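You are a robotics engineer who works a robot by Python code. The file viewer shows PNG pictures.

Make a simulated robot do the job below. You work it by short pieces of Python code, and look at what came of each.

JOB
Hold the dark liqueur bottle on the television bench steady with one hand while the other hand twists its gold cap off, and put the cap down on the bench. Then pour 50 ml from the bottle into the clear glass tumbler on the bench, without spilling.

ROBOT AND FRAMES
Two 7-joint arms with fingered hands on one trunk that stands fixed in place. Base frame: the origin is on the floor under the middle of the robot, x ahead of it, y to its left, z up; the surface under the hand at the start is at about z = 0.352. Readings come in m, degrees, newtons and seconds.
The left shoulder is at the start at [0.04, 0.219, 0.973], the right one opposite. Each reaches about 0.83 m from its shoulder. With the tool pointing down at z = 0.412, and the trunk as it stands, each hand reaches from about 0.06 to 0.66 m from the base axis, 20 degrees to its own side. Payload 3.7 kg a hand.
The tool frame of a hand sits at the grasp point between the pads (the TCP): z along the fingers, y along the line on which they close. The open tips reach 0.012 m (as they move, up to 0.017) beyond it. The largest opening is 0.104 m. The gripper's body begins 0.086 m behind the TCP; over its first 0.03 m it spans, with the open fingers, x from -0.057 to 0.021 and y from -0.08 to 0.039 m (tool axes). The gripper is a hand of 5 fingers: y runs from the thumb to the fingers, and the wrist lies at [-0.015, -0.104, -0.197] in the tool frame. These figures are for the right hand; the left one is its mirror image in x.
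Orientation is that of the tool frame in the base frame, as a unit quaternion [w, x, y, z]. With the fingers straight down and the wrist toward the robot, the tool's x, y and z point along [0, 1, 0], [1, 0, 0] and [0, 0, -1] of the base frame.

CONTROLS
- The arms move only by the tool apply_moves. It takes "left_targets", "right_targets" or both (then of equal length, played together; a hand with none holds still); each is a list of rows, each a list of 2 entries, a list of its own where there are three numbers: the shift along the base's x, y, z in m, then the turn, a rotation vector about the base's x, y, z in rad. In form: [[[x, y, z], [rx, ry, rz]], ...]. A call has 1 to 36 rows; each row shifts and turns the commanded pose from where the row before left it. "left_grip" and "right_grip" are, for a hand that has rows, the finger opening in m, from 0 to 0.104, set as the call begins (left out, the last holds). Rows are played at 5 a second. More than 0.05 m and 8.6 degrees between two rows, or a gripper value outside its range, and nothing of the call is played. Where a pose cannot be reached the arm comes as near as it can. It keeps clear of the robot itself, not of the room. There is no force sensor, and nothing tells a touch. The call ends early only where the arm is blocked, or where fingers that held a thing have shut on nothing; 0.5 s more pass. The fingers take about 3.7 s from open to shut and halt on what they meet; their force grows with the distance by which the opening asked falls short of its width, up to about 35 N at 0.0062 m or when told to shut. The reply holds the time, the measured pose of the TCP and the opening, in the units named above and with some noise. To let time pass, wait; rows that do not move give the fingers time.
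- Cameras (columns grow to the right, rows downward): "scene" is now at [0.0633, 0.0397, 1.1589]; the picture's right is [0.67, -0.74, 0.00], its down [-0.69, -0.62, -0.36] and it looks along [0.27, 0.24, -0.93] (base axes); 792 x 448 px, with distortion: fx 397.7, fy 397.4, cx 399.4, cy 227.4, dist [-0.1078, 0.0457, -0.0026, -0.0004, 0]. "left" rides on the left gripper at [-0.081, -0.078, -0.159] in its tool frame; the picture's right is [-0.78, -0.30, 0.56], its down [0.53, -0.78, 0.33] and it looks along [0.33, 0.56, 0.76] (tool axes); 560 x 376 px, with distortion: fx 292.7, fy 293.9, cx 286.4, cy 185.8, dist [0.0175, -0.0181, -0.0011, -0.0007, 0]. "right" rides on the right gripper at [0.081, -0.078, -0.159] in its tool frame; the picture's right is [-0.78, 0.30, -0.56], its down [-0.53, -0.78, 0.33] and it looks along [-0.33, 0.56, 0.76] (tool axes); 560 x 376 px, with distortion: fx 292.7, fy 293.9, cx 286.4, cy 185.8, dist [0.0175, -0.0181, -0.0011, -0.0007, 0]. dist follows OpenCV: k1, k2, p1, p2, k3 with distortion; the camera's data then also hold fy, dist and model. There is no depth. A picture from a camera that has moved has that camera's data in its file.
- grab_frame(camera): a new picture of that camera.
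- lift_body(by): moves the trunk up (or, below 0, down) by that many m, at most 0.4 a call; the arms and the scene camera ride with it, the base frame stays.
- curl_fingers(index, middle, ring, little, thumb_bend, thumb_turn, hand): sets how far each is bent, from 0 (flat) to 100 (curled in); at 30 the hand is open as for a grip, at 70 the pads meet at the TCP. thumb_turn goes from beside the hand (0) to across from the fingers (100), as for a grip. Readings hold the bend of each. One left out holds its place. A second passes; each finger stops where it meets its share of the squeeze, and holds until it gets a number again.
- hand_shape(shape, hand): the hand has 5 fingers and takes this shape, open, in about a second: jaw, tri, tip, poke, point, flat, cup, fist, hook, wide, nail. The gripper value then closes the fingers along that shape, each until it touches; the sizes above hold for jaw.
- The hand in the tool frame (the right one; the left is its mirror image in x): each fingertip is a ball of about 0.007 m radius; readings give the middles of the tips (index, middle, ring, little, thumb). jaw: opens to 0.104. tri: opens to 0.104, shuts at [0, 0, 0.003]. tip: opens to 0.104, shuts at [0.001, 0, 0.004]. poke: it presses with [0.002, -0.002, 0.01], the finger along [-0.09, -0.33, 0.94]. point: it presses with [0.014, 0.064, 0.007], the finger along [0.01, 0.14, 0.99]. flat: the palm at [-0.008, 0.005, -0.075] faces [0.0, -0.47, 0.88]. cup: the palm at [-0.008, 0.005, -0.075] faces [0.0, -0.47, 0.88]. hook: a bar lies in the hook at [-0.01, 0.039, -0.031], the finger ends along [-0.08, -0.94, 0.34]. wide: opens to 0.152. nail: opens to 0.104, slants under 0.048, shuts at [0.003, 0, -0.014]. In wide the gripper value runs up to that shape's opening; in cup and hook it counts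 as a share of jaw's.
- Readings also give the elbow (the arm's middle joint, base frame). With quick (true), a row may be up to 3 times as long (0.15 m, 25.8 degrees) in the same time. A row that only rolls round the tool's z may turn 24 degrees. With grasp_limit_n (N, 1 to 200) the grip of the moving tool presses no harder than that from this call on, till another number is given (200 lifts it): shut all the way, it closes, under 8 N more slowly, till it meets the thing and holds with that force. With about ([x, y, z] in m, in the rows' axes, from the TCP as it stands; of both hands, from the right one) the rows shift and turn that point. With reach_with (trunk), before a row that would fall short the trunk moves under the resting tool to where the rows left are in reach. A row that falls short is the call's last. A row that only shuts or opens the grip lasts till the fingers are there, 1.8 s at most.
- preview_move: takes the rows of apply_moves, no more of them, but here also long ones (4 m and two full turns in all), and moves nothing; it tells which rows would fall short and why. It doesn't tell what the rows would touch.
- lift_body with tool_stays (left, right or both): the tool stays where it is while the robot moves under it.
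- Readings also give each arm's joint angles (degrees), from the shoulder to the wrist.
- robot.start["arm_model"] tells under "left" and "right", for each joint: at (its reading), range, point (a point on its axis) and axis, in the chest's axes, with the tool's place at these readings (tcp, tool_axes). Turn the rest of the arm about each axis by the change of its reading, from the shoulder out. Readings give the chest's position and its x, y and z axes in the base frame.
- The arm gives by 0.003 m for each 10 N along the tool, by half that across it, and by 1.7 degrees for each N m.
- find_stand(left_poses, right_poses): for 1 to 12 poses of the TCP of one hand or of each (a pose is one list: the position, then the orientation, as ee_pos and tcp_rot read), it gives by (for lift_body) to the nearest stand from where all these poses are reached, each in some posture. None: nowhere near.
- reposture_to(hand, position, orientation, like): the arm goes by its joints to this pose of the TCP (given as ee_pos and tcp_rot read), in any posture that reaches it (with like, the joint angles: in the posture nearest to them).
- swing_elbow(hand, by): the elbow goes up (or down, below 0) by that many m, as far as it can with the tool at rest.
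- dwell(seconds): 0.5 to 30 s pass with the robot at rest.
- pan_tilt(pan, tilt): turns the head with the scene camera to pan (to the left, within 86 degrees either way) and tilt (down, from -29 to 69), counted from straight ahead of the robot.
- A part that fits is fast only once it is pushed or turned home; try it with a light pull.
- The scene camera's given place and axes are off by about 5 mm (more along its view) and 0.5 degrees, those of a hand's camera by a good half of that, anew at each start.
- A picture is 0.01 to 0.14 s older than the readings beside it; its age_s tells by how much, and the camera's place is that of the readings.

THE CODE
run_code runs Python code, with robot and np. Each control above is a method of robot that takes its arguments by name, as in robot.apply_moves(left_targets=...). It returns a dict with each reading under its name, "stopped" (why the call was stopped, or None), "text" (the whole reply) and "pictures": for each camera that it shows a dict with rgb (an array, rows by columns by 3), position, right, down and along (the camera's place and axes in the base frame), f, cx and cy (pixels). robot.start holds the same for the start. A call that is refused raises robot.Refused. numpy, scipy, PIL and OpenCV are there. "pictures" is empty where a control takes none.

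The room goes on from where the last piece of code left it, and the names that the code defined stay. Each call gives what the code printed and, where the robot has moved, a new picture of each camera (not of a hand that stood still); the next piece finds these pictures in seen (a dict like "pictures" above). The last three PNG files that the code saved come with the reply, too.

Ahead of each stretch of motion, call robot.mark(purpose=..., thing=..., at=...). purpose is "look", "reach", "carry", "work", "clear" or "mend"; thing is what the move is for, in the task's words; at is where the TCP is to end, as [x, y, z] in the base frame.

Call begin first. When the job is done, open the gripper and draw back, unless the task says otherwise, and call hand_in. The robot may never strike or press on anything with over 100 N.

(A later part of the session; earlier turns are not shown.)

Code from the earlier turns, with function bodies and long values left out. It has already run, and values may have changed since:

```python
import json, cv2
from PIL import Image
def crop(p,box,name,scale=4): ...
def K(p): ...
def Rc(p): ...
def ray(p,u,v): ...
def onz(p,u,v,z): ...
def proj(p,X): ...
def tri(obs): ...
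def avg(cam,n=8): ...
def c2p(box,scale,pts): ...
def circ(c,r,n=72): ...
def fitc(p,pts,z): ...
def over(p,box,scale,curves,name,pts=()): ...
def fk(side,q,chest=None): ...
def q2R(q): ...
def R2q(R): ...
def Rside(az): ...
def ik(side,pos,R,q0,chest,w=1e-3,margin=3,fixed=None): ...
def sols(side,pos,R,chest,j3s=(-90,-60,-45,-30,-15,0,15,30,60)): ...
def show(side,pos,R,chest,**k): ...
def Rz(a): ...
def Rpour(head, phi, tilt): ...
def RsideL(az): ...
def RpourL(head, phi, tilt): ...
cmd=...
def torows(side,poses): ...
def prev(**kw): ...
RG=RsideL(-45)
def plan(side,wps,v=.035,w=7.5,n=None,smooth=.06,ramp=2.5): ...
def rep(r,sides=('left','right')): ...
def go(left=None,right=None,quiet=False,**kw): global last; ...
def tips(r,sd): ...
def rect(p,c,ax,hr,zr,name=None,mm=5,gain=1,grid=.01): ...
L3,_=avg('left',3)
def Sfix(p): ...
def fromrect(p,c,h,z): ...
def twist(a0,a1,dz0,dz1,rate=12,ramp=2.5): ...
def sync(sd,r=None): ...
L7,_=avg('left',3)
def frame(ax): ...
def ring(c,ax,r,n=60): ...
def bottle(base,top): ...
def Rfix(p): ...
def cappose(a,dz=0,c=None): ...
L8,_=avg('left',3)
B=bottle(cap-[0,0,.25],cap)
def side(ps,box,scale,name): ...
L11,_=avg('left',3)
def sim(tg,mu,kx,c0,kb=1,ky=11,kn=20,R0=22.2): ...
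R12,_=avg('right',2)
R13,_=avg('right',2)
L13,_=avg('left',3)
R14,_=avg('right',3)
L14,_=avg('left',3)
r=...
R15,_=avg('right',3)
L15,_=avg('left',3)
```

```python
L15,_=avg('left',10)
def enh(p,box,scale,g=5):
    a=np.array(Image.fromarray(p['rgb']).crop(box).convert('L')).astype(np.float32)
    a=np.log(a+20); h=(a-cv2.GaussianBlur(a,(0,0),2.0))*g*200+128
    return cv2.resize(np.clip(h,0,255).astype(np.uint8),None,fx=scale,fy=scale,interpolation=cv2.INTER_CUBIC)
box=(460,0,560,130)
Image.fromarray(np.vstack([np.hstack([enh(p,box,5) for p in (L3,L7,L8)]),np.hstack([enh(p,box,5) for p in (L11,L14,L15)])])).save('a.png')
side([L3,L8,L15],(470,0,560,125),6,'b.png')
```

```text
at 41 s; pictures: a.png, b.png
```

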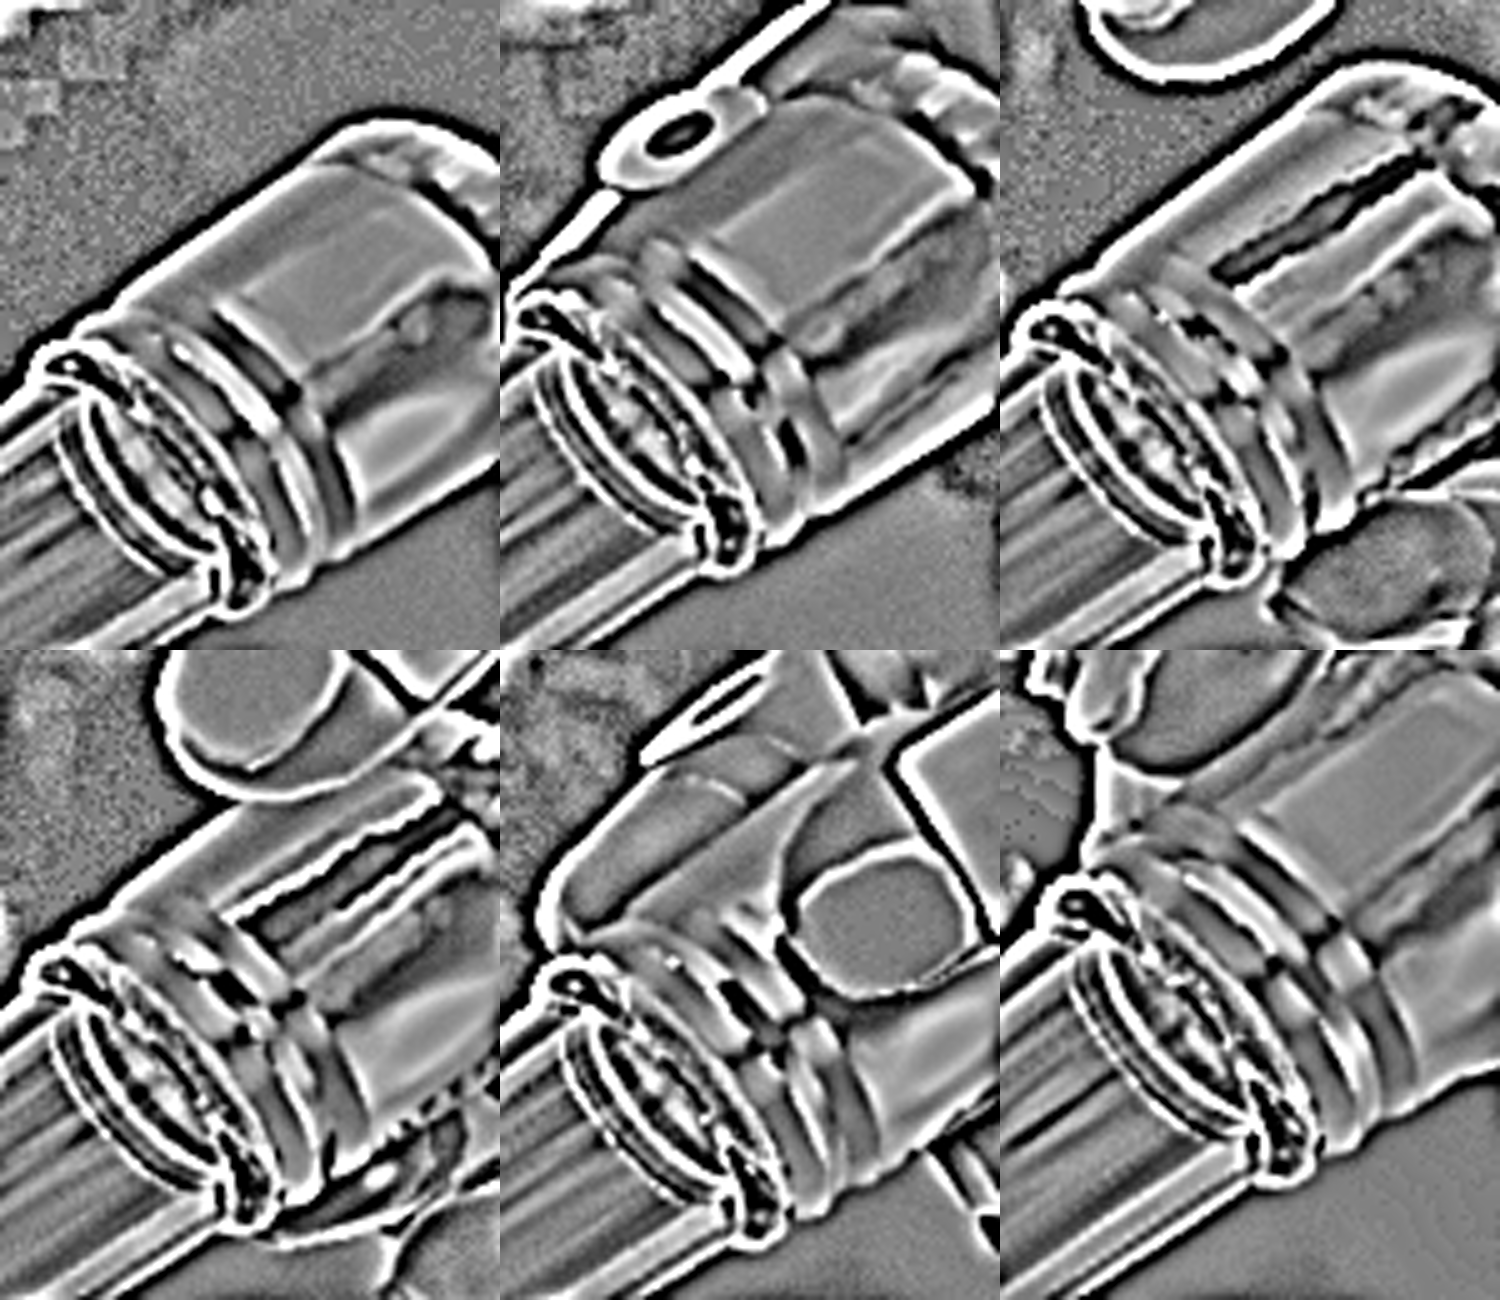

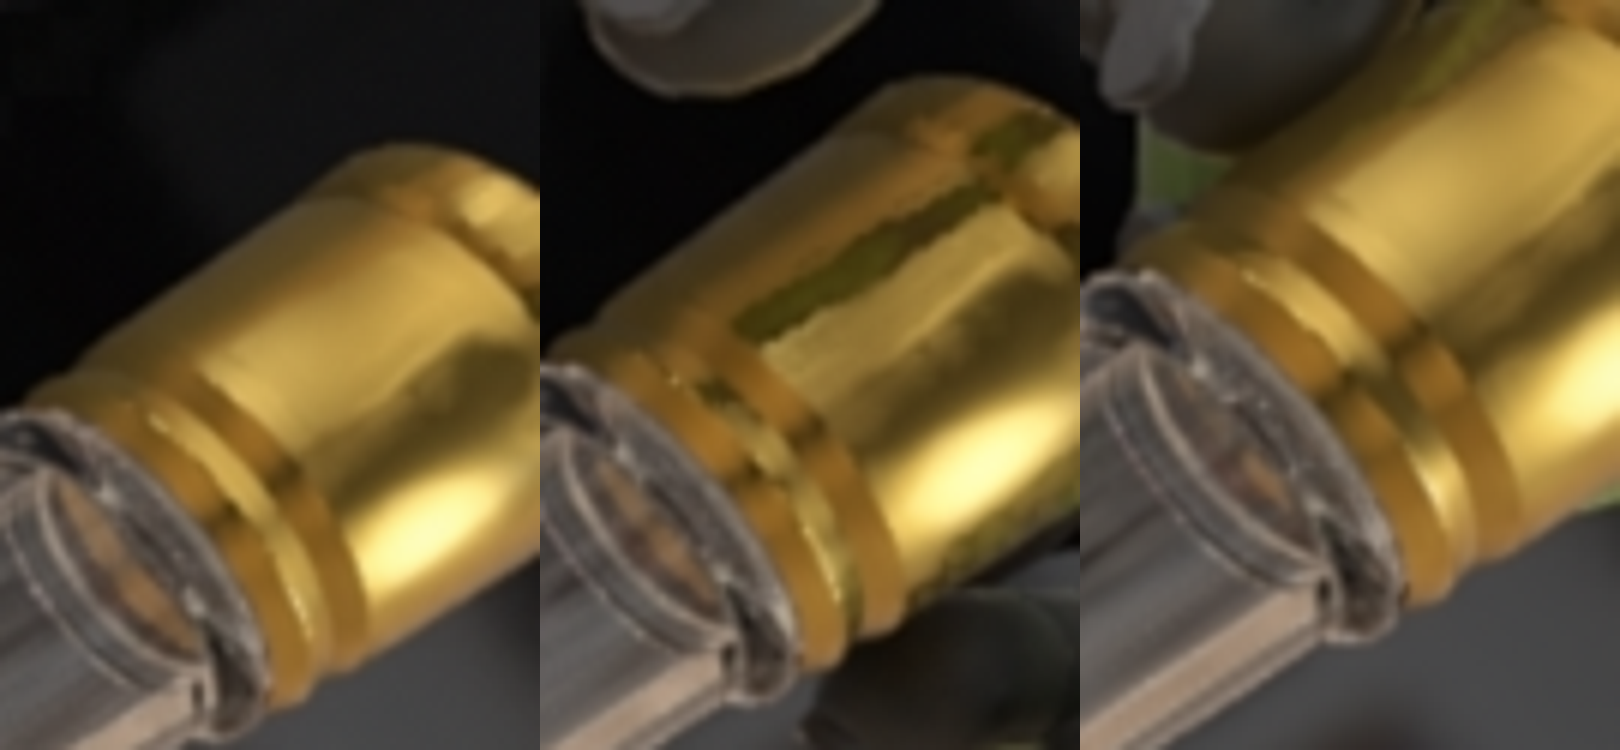

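```python
prev(right=[cappose(90+5*i,.0015) for i in range(1,12)])
R15,_=avg('right',4)
def flow(p,q,pts,w=7):
    a=cv2.cvtColor(p['rgb'],cv2.COLOR_RGB2GRAY).astype(np.float32); b=cv2.cvtColor(q['rgb'],cv2.COLOR_RGB2GRAY).astype(np.float32)
    a=cv2.resize(a,None,fx=4,fy=4,interpolation=cv2.INTER_CUBIC); b=cv2.resize(b,None,fx=4,fy=4,interpolation=cv2.INTER_CUBIC); out=[]
    for u,v in pts:
        u=int(u*4);v=int(v*4);W=w*4;M=40
        m=cv2.matchTemplate(b[v-W-M:v+W+M,u-W-M:u+W+M],a[v-W:v+W,u-W:u+W],cv2.TM_CCOEFF_NORMED); _,mx,_,loc=cv2.minMaxLoc(m)
        out.append(((loc[0]-M)/4,(loc[1]-M)/4,round(mx,2)))
    return out
r=go(right=twist(90,98,.0015,.0015,rate=3,ramp=1)); rep(r,['left'])
print(r['right_fingertips'],r['left_fingertips'])
R16,_=avg('right',4); L16,_=avg('left',4)
side([R15,R16],(230,170,350,300),6,'a.png')
side([L15,L16],(440,0,560,130),7,'b.png')
print(flow(R15,R16,[(279,191),(276,266),(299,213)]))
```

```text
right hand would fall short: row 5, 9, 10, 11 (row 5: joint 3, 5 at its end (1 is at the shoulder); short by 0.002 m and 5.0 degrees; another posture of the arm reaches the last pose; with reach_with the robot looks for a place from which the rows are in reach)
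t 42.0 stopped None chest [0.0006, 0.0009, 0.9784]
right [0.3876, 0.1093, 0.5972] err mm [3.9 2.9 0.7] deg [ 0.02 -0.23 -0.2 ] gap 0.0202 bend [57.0, 69.0, 72.0, 60.0, 66.0, 100.0] q [102.4, -9.0, -146.4, 86.0, -155.3, -14.1, -106.6] elb [0.3456, -0.1605, 1.0239]
right joints allow a turn about the tool's z of : [160.0, -10.0]
t 42.0 stopped None chest [0.0006, 0.0009, 0.9784]
left [0.3997, 0.0918, 0.448] err mm [-3.5 -2.8  1.2] deg [ 2.13 -1.49  0.17] gap 0.0476 bend [54.0, 54.0, 52.0, 43.0, 50.0, 100.0] q [-10.7, -9.2, 4.3, 53.7, 162.0, -46.6, -90.4] elb [0.0015, 0.1695, 0.6608]
right joints allow a turn about the tool's z of : [160.0, -10.0]
[[0.0102, 0.0211, 0.0057], [-0.0099, 0.0077, 0.0034], [-0.0259, 0.0029, -0.0038], [-0.0422, 0.0229, -0.0128], [-0.0007, -0.0136, 0.0028]] [[-0.0085, 0.0284, 0.0029], [0.0104, 0.0291, 0.0032], [0.0276, 0.0311, -0.0006], [0.0426, 0.0442, -0.0126], [0.0025, -0.034, 0.0028]]
[(0.75, -0.5, 0.99), (-2.0, -1.0, 0.96), (0.0, 0.0, 0.99)]
at 42 s; pictures: scene, right, a.png, b.png
```

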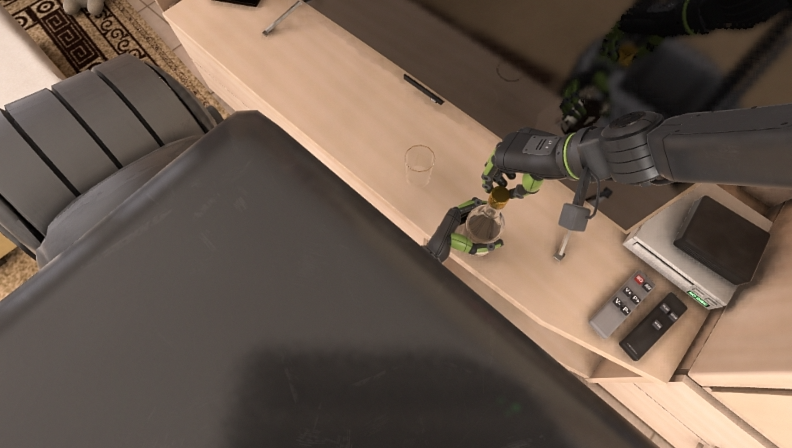

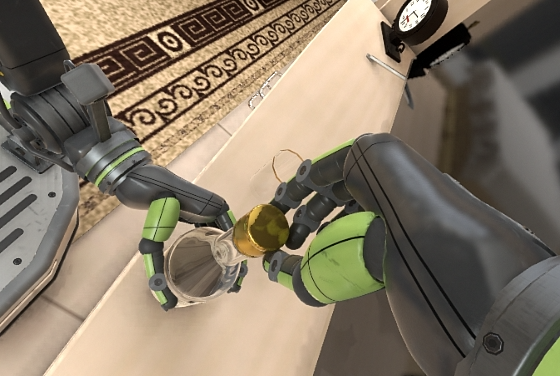

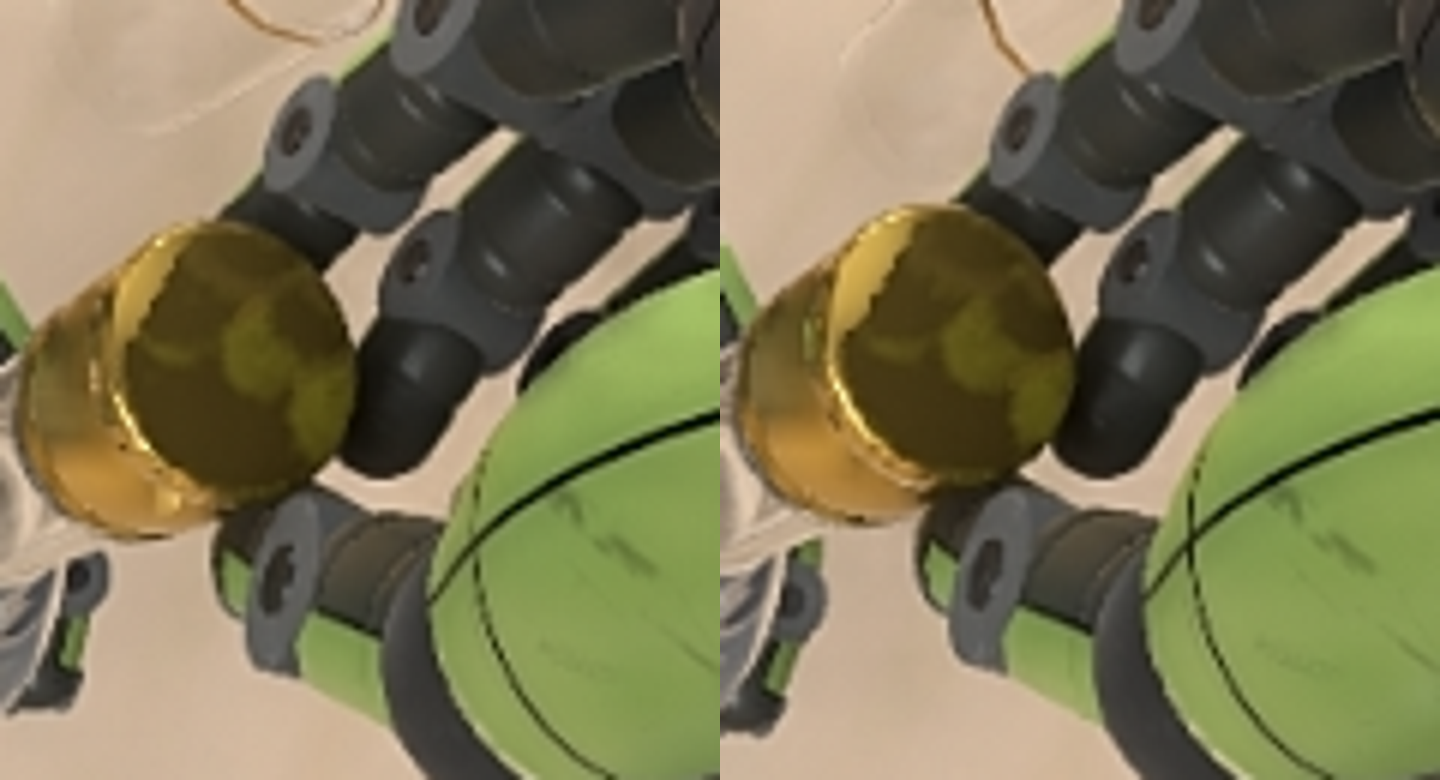

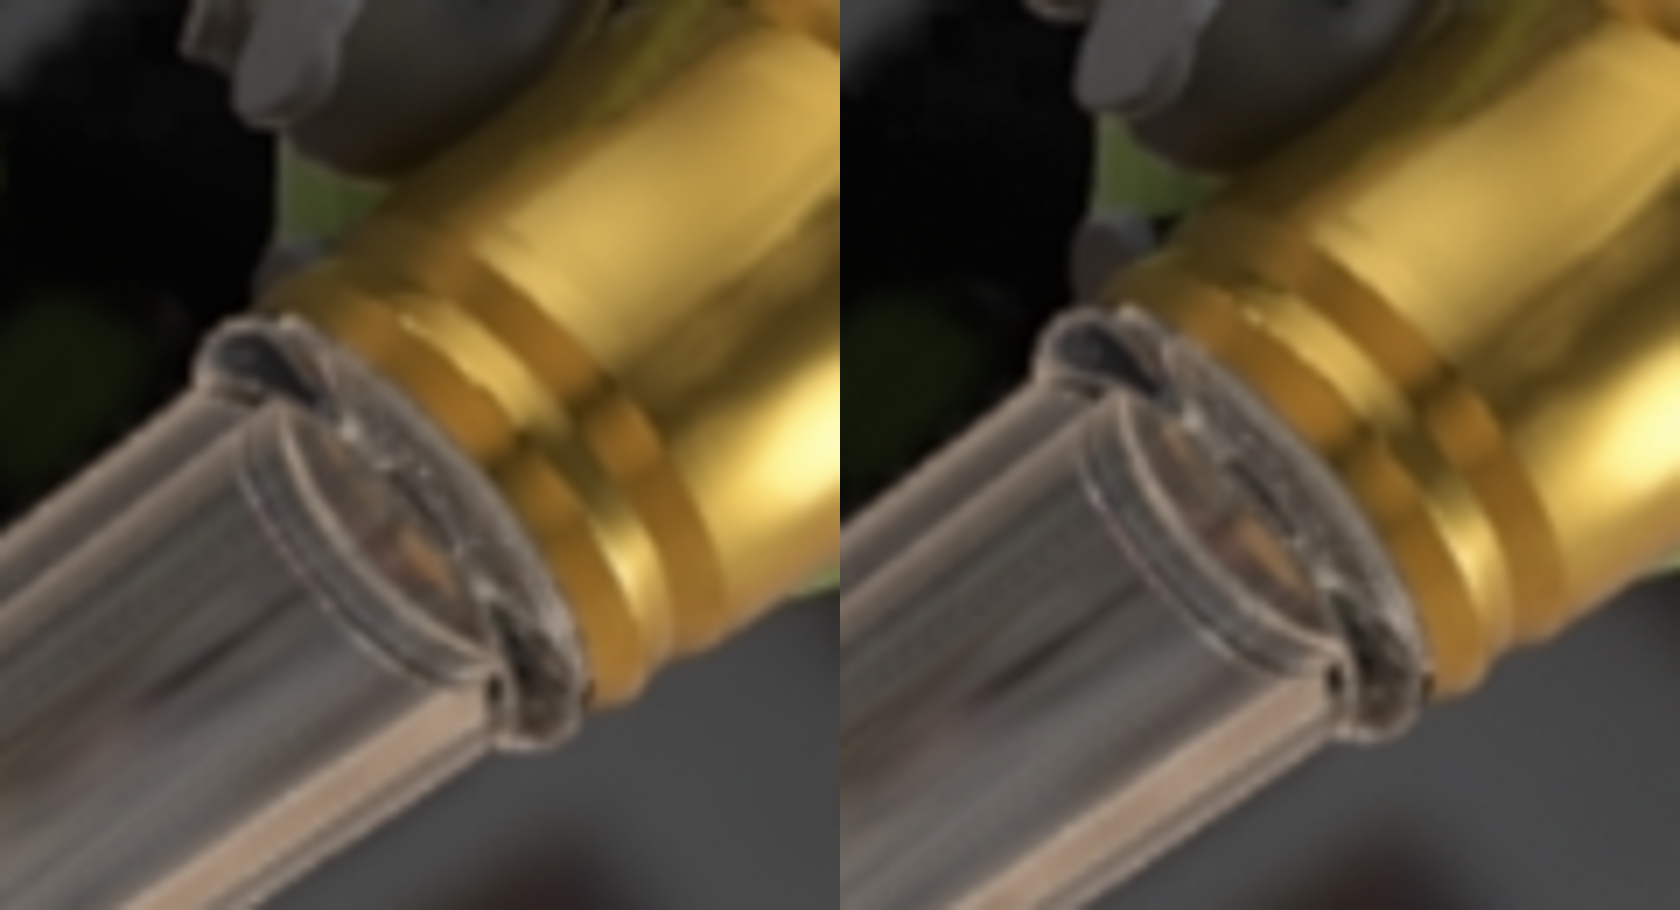

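```python
r=go(right=[tuple(cmd['right'])],right_grip=.052); rep(r,['left'])
print(r['right_fingertips'],r['left_fingertips'])
R17,_=avg('right',3); L17,_=avg('left',6); S17,_=avg('scene',3)
over(Rfix(R17),(140,160,340,330),6,B,'a.png',pts=tips(r,'right'))
side([L11,L17],(440,0,560,130),7,'b.png')
over(Sfix(S17),(440,165,540,265),10,B,'c.png')
```

```text
t 43.5 stopped None chest [0.0014, 0.0005, 0.9767]
right [0.3822, 0.1081, 0.5959] err mm [-1.5  1.7 -0.6] deg [-0.13  0.22 -0.09] gap 0.0539 bend [50.0, 48.0, 50.0, 50.0, 50.0, 100.0] q [102.4, -9.0, -146.4, 86.5, -155.5, -13.9, -106.3] elb [0.3456, -0.1605, 1.0239]
right joints allow a turn about the tool's z of : [160.0, -10.0]
t 43.5 stopped None chest [0.0014, 0.0005, 0.9767]
left [0.4021, 0.0968, 0.4459] err mm [-1.1  2.2 -0.9] deg [ 1.22 -0.68 -0.13] gap 0.047 bend [52.0, 53.0, 52.0, 46.0, 50.0, 99.0] q [-10.4, -8.4, 3.8, 53.9, 162.2, -45.3, -88.8] elb [0.0044, 0.1744, 0.6616]
right joints allow a turn about the tool's z of : [160.0, -10.0]
[[0.0055, 0.0344, 0.0047], [-0.0113, 0.036, 0.004], [-0.0266, 0.0326, -0.0003], [-0.042, 0.0348, -0.0112], [0.0001, -0.0335, 0.003]] [[-0.0055, 0.0318, 0.0026], [0.0104, 0.0302, 0.0037], [0.0282, 0.0311, -0.0002], [0.0433, 0.0415, -0.012], [-0.0023, -0.0306, 0.0006]]
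at 44 s; pictures: scene, right, left, a.png, b.png, c.png
```

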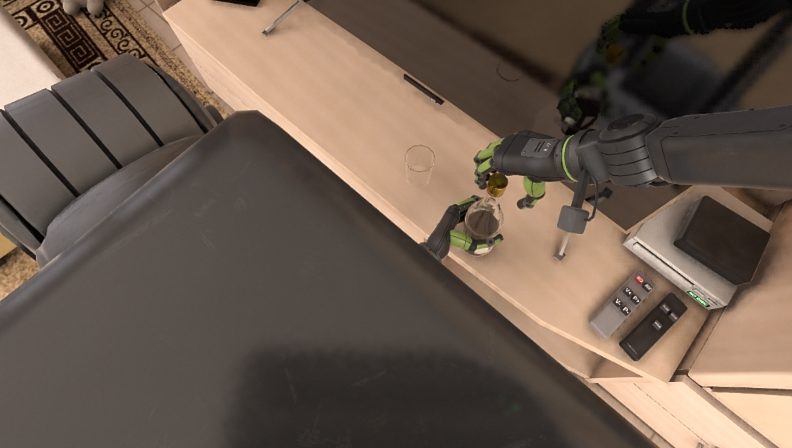

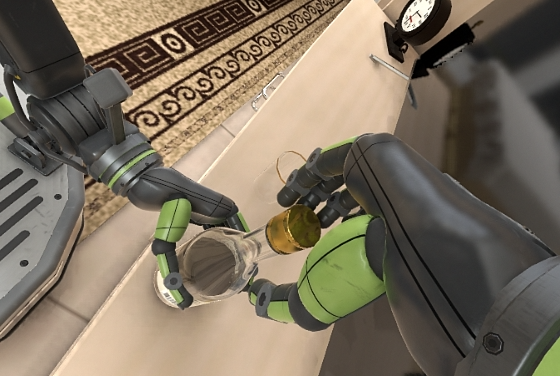

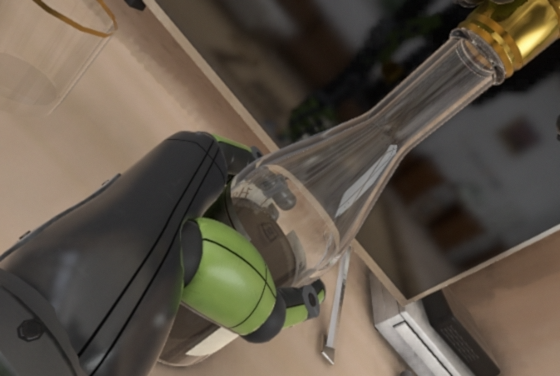

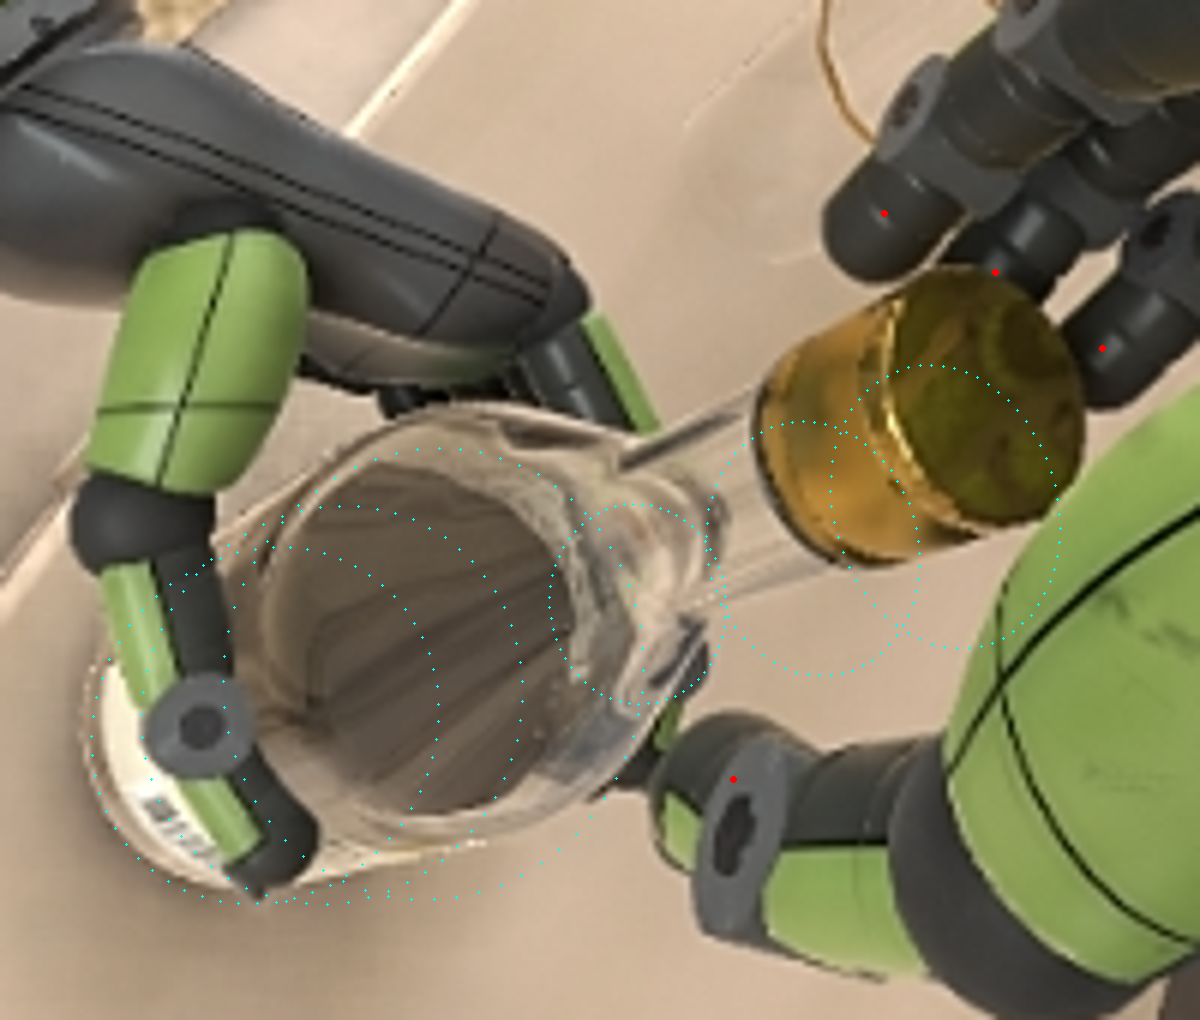

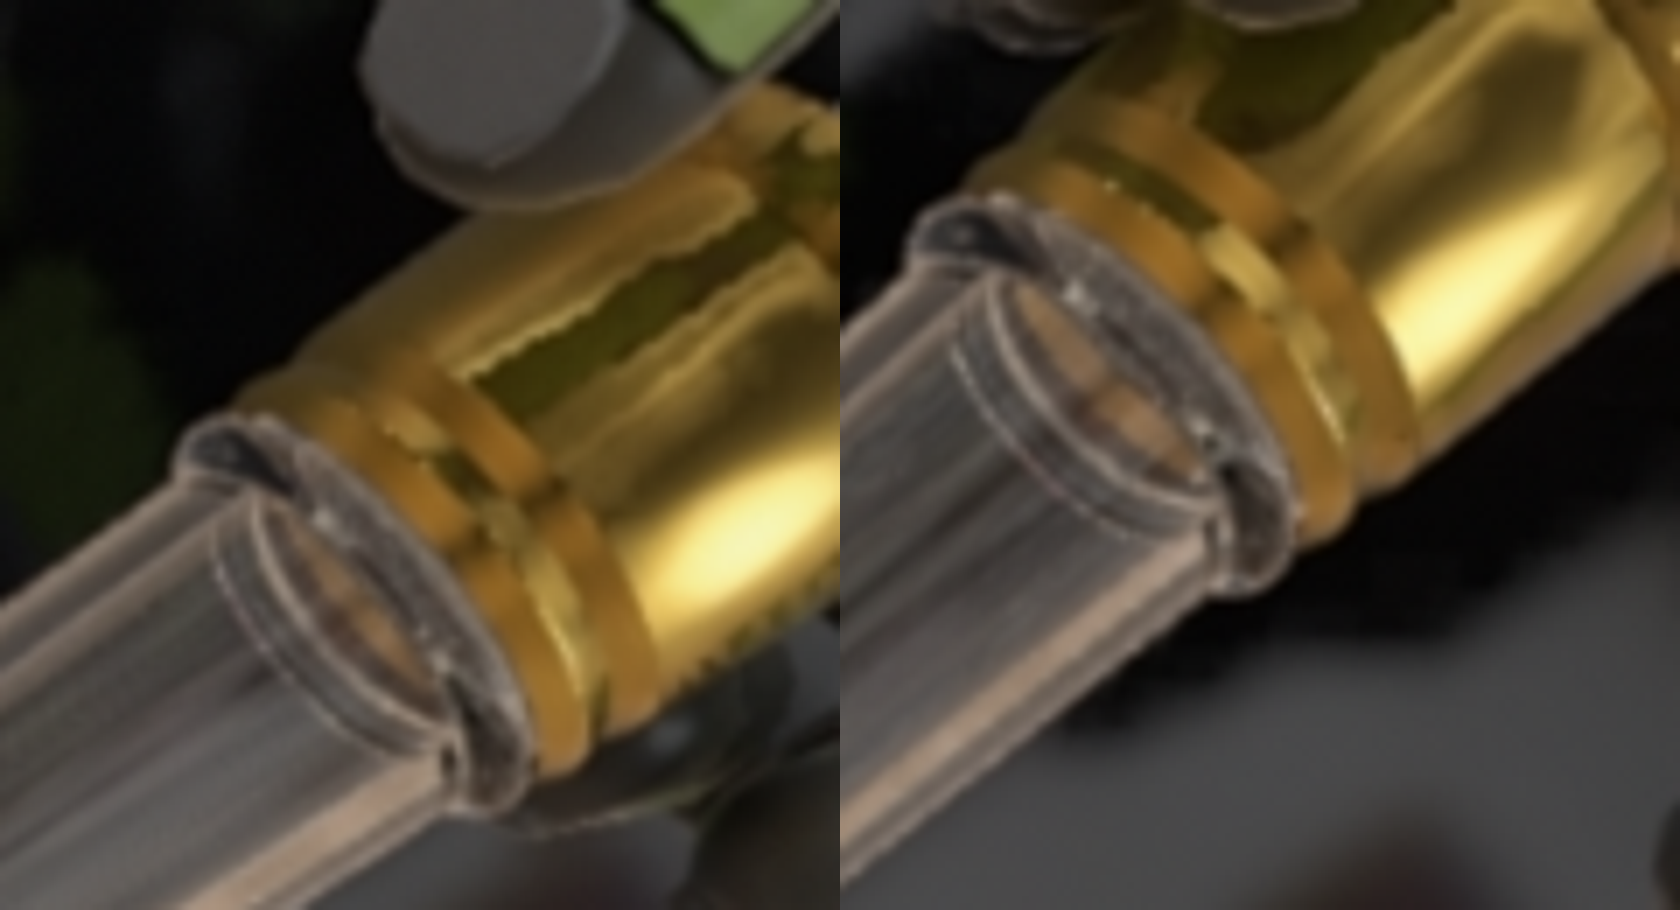

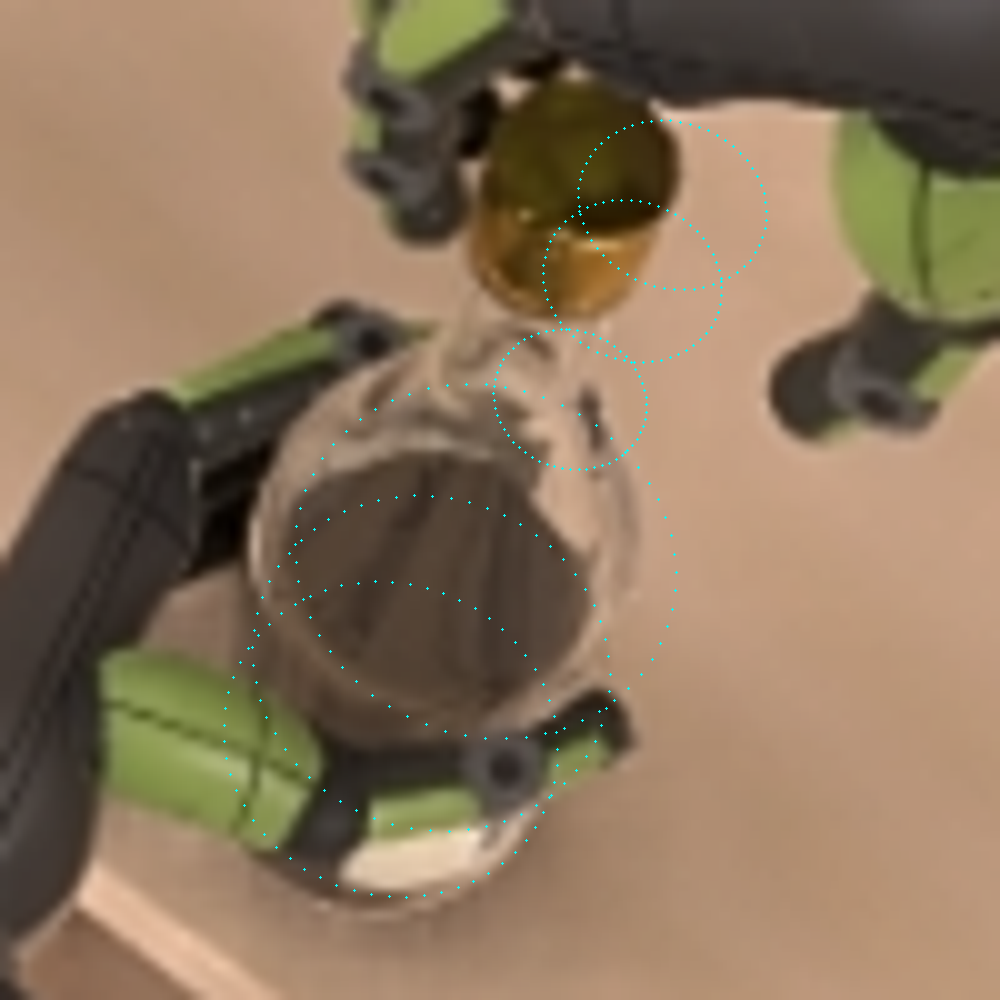

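```python
cap=np.array([.386,.108,.6045]); OFF=np.array([-.0055,0,0])
pg2=np.array([.386,.108,.450])+RG[:,2]*.032
pr=[tuple(cmd['right'])]*3+plan('right',[cappose(25),cappose(-50)],w=8.2)
pl=[tuple(cmd['left'])]*2+plan('left',[(pg2,RG)],n=7); pl+= [pl[-1]]*(len(pr)-len(pl))
prev(left=pl,right=pr)
robot.mark(purpose='mend',thing='dark liqueur bottle',at=[float(x) for x in pg2])
r=go(left=pl,right=pr,left_grip=.08)
print(r['right_fingertips'],r['left_fingertips'])
R18,_=avg('right',3); L18,_=avg('left',4); S18,_=avg('scene',3)
B=bottle(cap-[0,0,.25],cap)
over(Rfix(R18),(110,160,340,376),5,B,'a.png',pts=tips(r,'right'))
over(L18,(140,0,560,376),3,B,'b.png',pts=tips(r,'right'))
over(Sfix(S18),(430,165,540,275),9,B,'c.png')
```

```text
every row is in reach
t 49.6 stopped None chest [0.0009, 0.0008, 0.9763]
left [0.409, 0.0867, 0.4494] err mm [ 0.4  1.3 -0.6] deg [ 0.33 -0.05  0.1 ] gap 0.0801 bend [39.0, 39.0, 39.0, 41.0, 40.0, 98.0] q [-8.8, -8.7, 2.6, 51.3, 164.0, -47.4, -87.9] elb [0.013, 0.1758, 0.6578]
right [0.3893, 0.112, 0.5951] err mm [-0.9  0.5 -0.4] deg [ 0.25 -0.03 -0.23] gap 0.0519 bend [50.0, 50.0, 50.0, 50.0, 50.0, 100.0] q [61.9, -16.6, -96.7, 72.1, -139.9, 112.3, -41.3] elb [0.3006, -0.1101, 0.8305]
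left joints allow a turn about the tool's z of : [20.0, -180.0]
right joints allow a turn about the tool's z of : [10.0, -130.0]
[[0.0055, 0.0344, 0.0047], [-0.0105, 0.0334, 0.0039], [-0.0266, 0.0326, -0.0003], [-0.042, 0.0348, -0.0112], [0.0001, -0.0335, 0.003]] [[-0.0056, 0.0468, 0.004], [0.0106, 0.0464, 0.0044], [0.0286, 0.0476, -0.0002], [0.0426, 0.0485, -0.0146], [0.0002, -0.0471, 0.0029]]
at 50 s; pictures: scene, right, left, a.png, b.png, c.png
```

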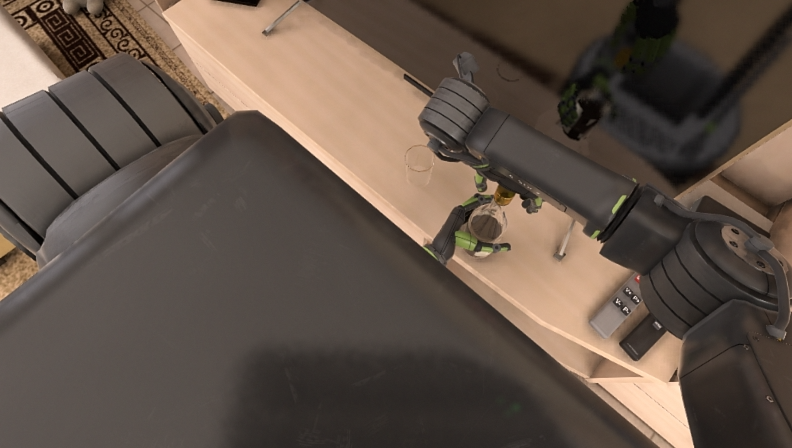

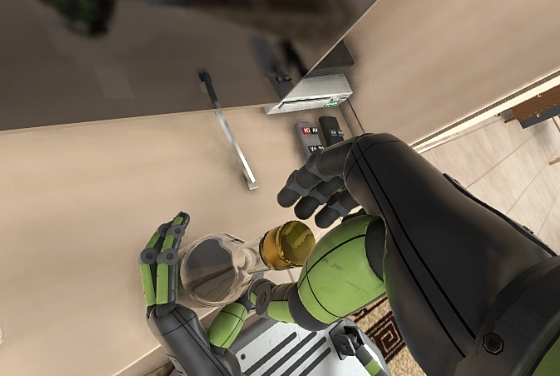

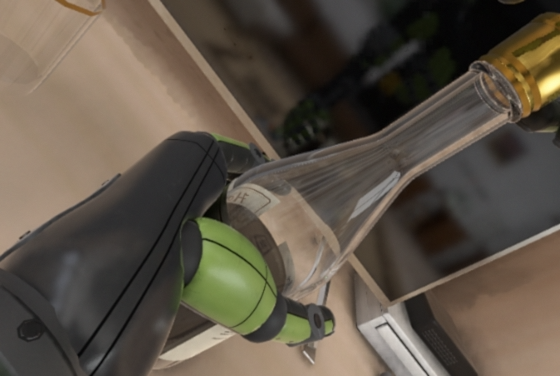

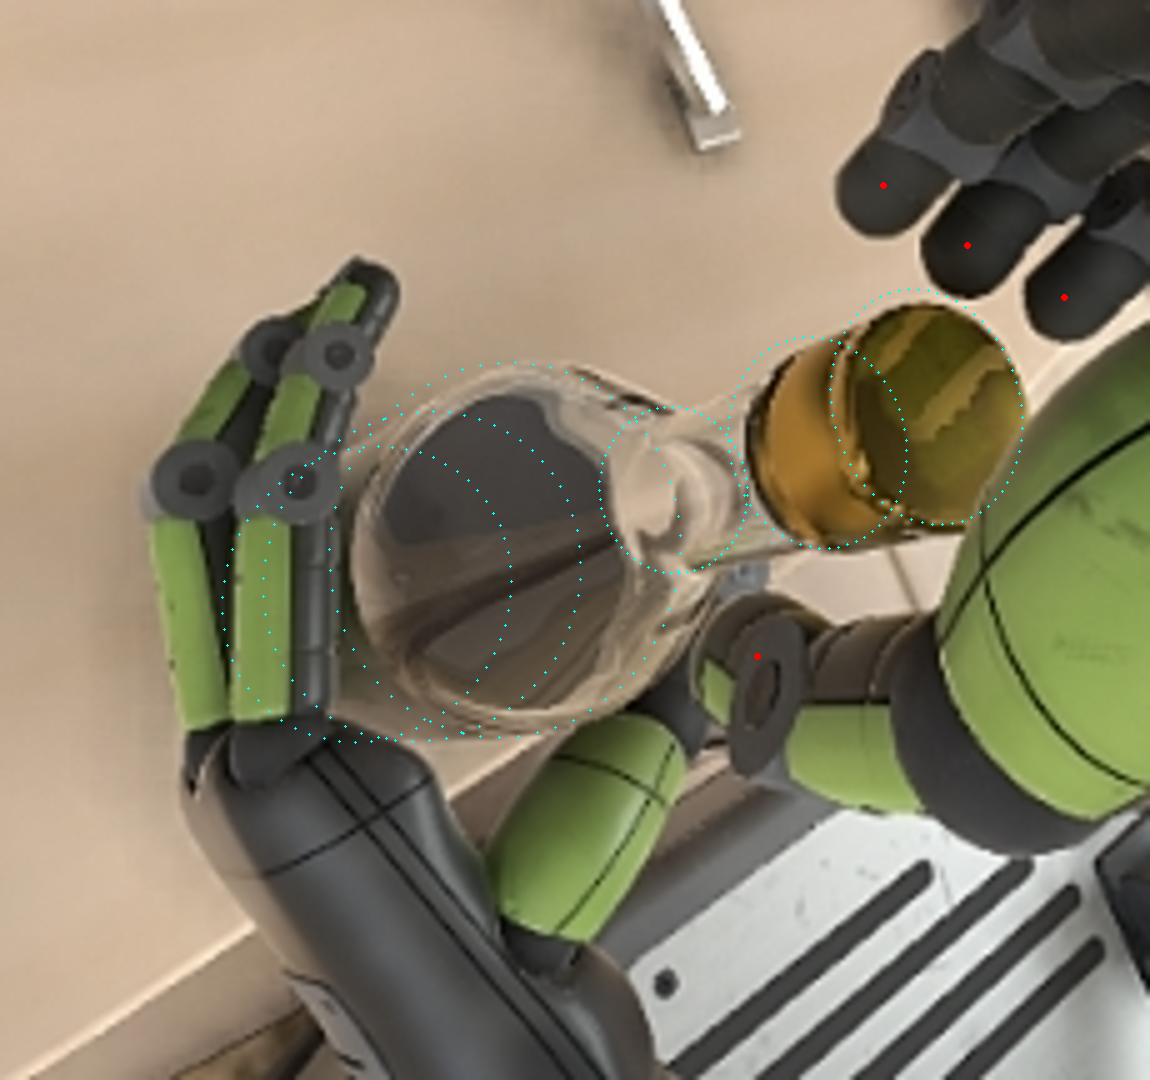

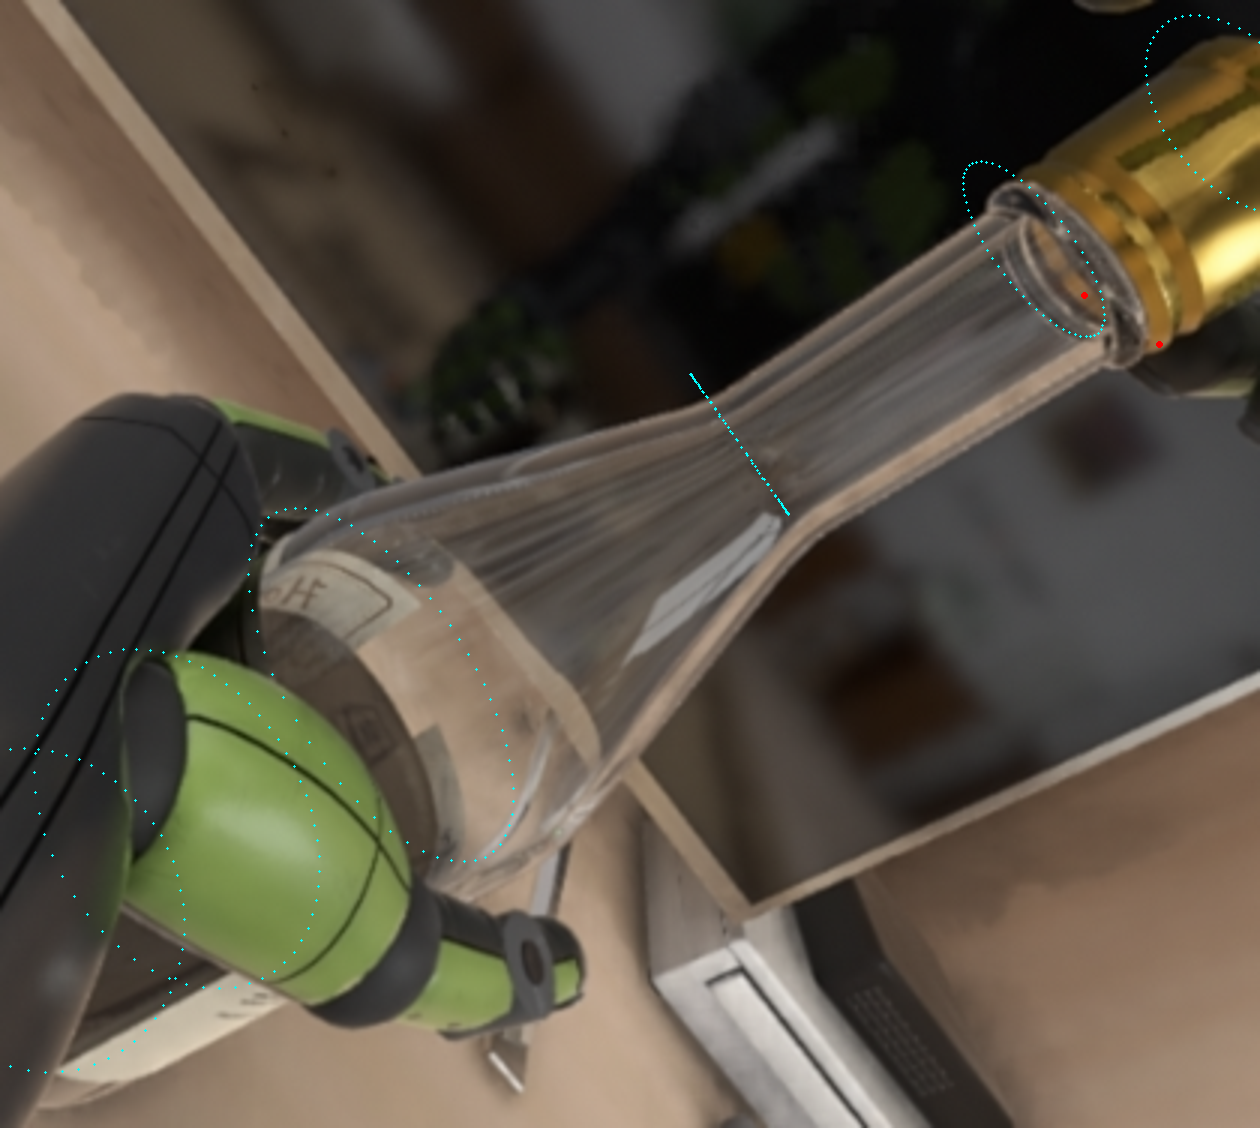

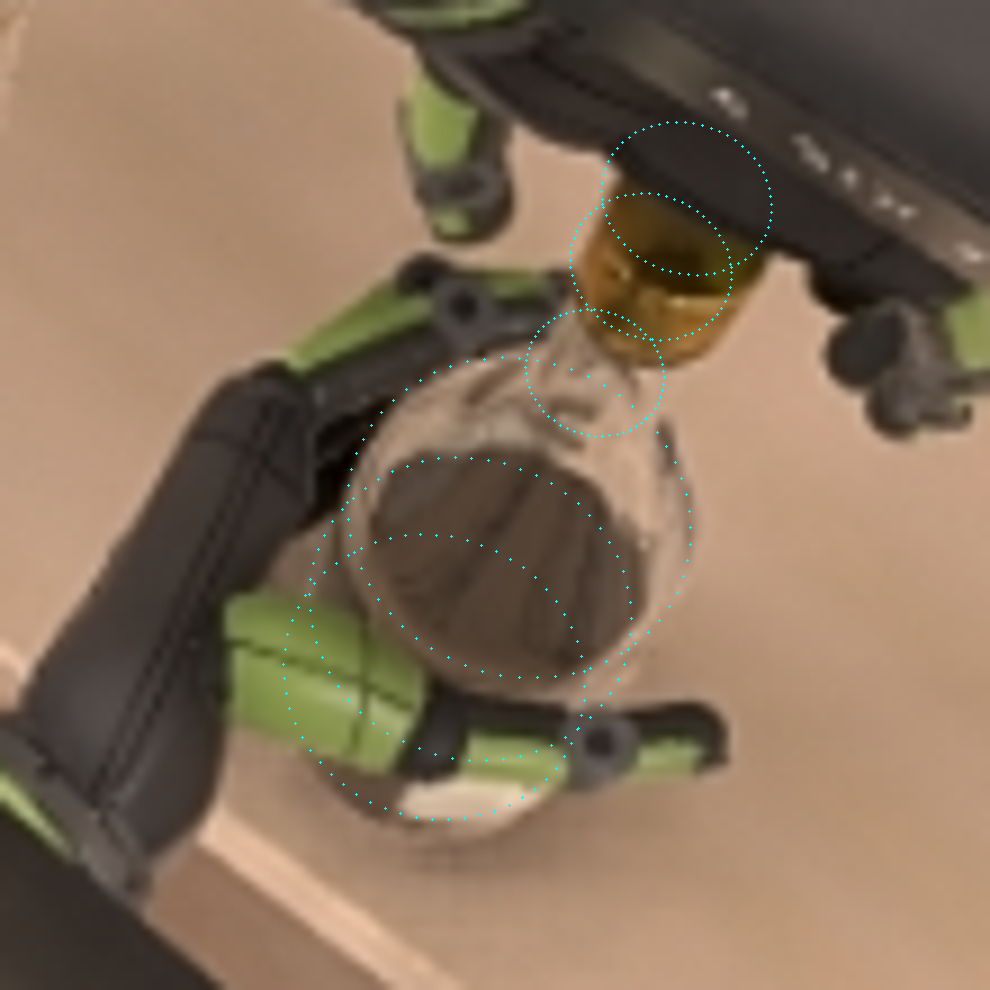

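```python
pg2=pg2+[0,-.0055,0]; cap=np.array([.3835,.1058,.6045])
robot.mark(purpose='work',thing='hold the dark liqueur bottle steady',at=[float(x) for x in pg2])
pl=plan('left',[(pg2,RG)],n=2,ramp=1); pr=plan('right',[cappose(-50)],n=2,ramp=1)
r=go(left=pl+[pl[-1]]*9,right=pr+[pr[-1]]*9,left_grip=0.)
print(r['right_fingertips'],r['left_fingertips'])
R19,_=avg('right',3); L19,_=avg('left',4); S19,_=avg('scene',3)
B=bottle(cap-[0,0,.25],cap)
over(Rfix(R19),(110,160,340,376),5,B,'a.png',pts=tips(r,'right'))
over(L19,(140,0,560,376),3,B,'b.png',pts=tips(r,'right'))
over(Sfix(S19),(430,165,540,275),9,B,'c.png')
```

```text
t 52.2 stopped None chest [0.0009, 0.0007, 0.9763]
left [0.4073, 0.0804, 0.4491] err mm [-1.3  0.5 -0.9] deg [ 0.59 -0.07 -0.15] gap 0.042 bend [60.0, 64.0, 60.0, 45.0, 50.0, 99.0] q [-8.7, -9.4, 2.7, 50.9, 163.6, -47.6, -88.5] elb [0.0152, 0.1704, 0.6619]
right [0.3859, 0.11, 0.5968] err mm [-1.8  0.7  1.3] deg [ 0.25 -0.03 -0.12] gap 0.0519 bend [50.0, 50.0, 50.0, 50.0, 50.0, 100.0] q [61.8, -16.2, -96.7, 73.1, -139.9, 112.7, -41.0] elb [0.3007, -0.1121, 0.8283]
left joints allow a turn about the tool's z of : [20.0, -190.0]
right joints allow a turn about the tool's z of : [10.0, -140.0]
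[[0.0055, 0.0344, 0.0047], [-0.0105, 0.0334, 0.0039], [-0.0266, 0.0326, -0.0003], [-0.042, 0.0348, -0.0112], [0.0001, -0.0335, 0.003]] [[-0.0057, 0.0212, 0.003], [0.0104, 0.0155, 0.0026], [0.028, 0.0214, 0.0003], [0.0422, 0.0427, -0.0117], [-0.0009, -0.0388, 0.0022]]
at 52 s; pictures: scene, left, a.png, b.png, c.png
```

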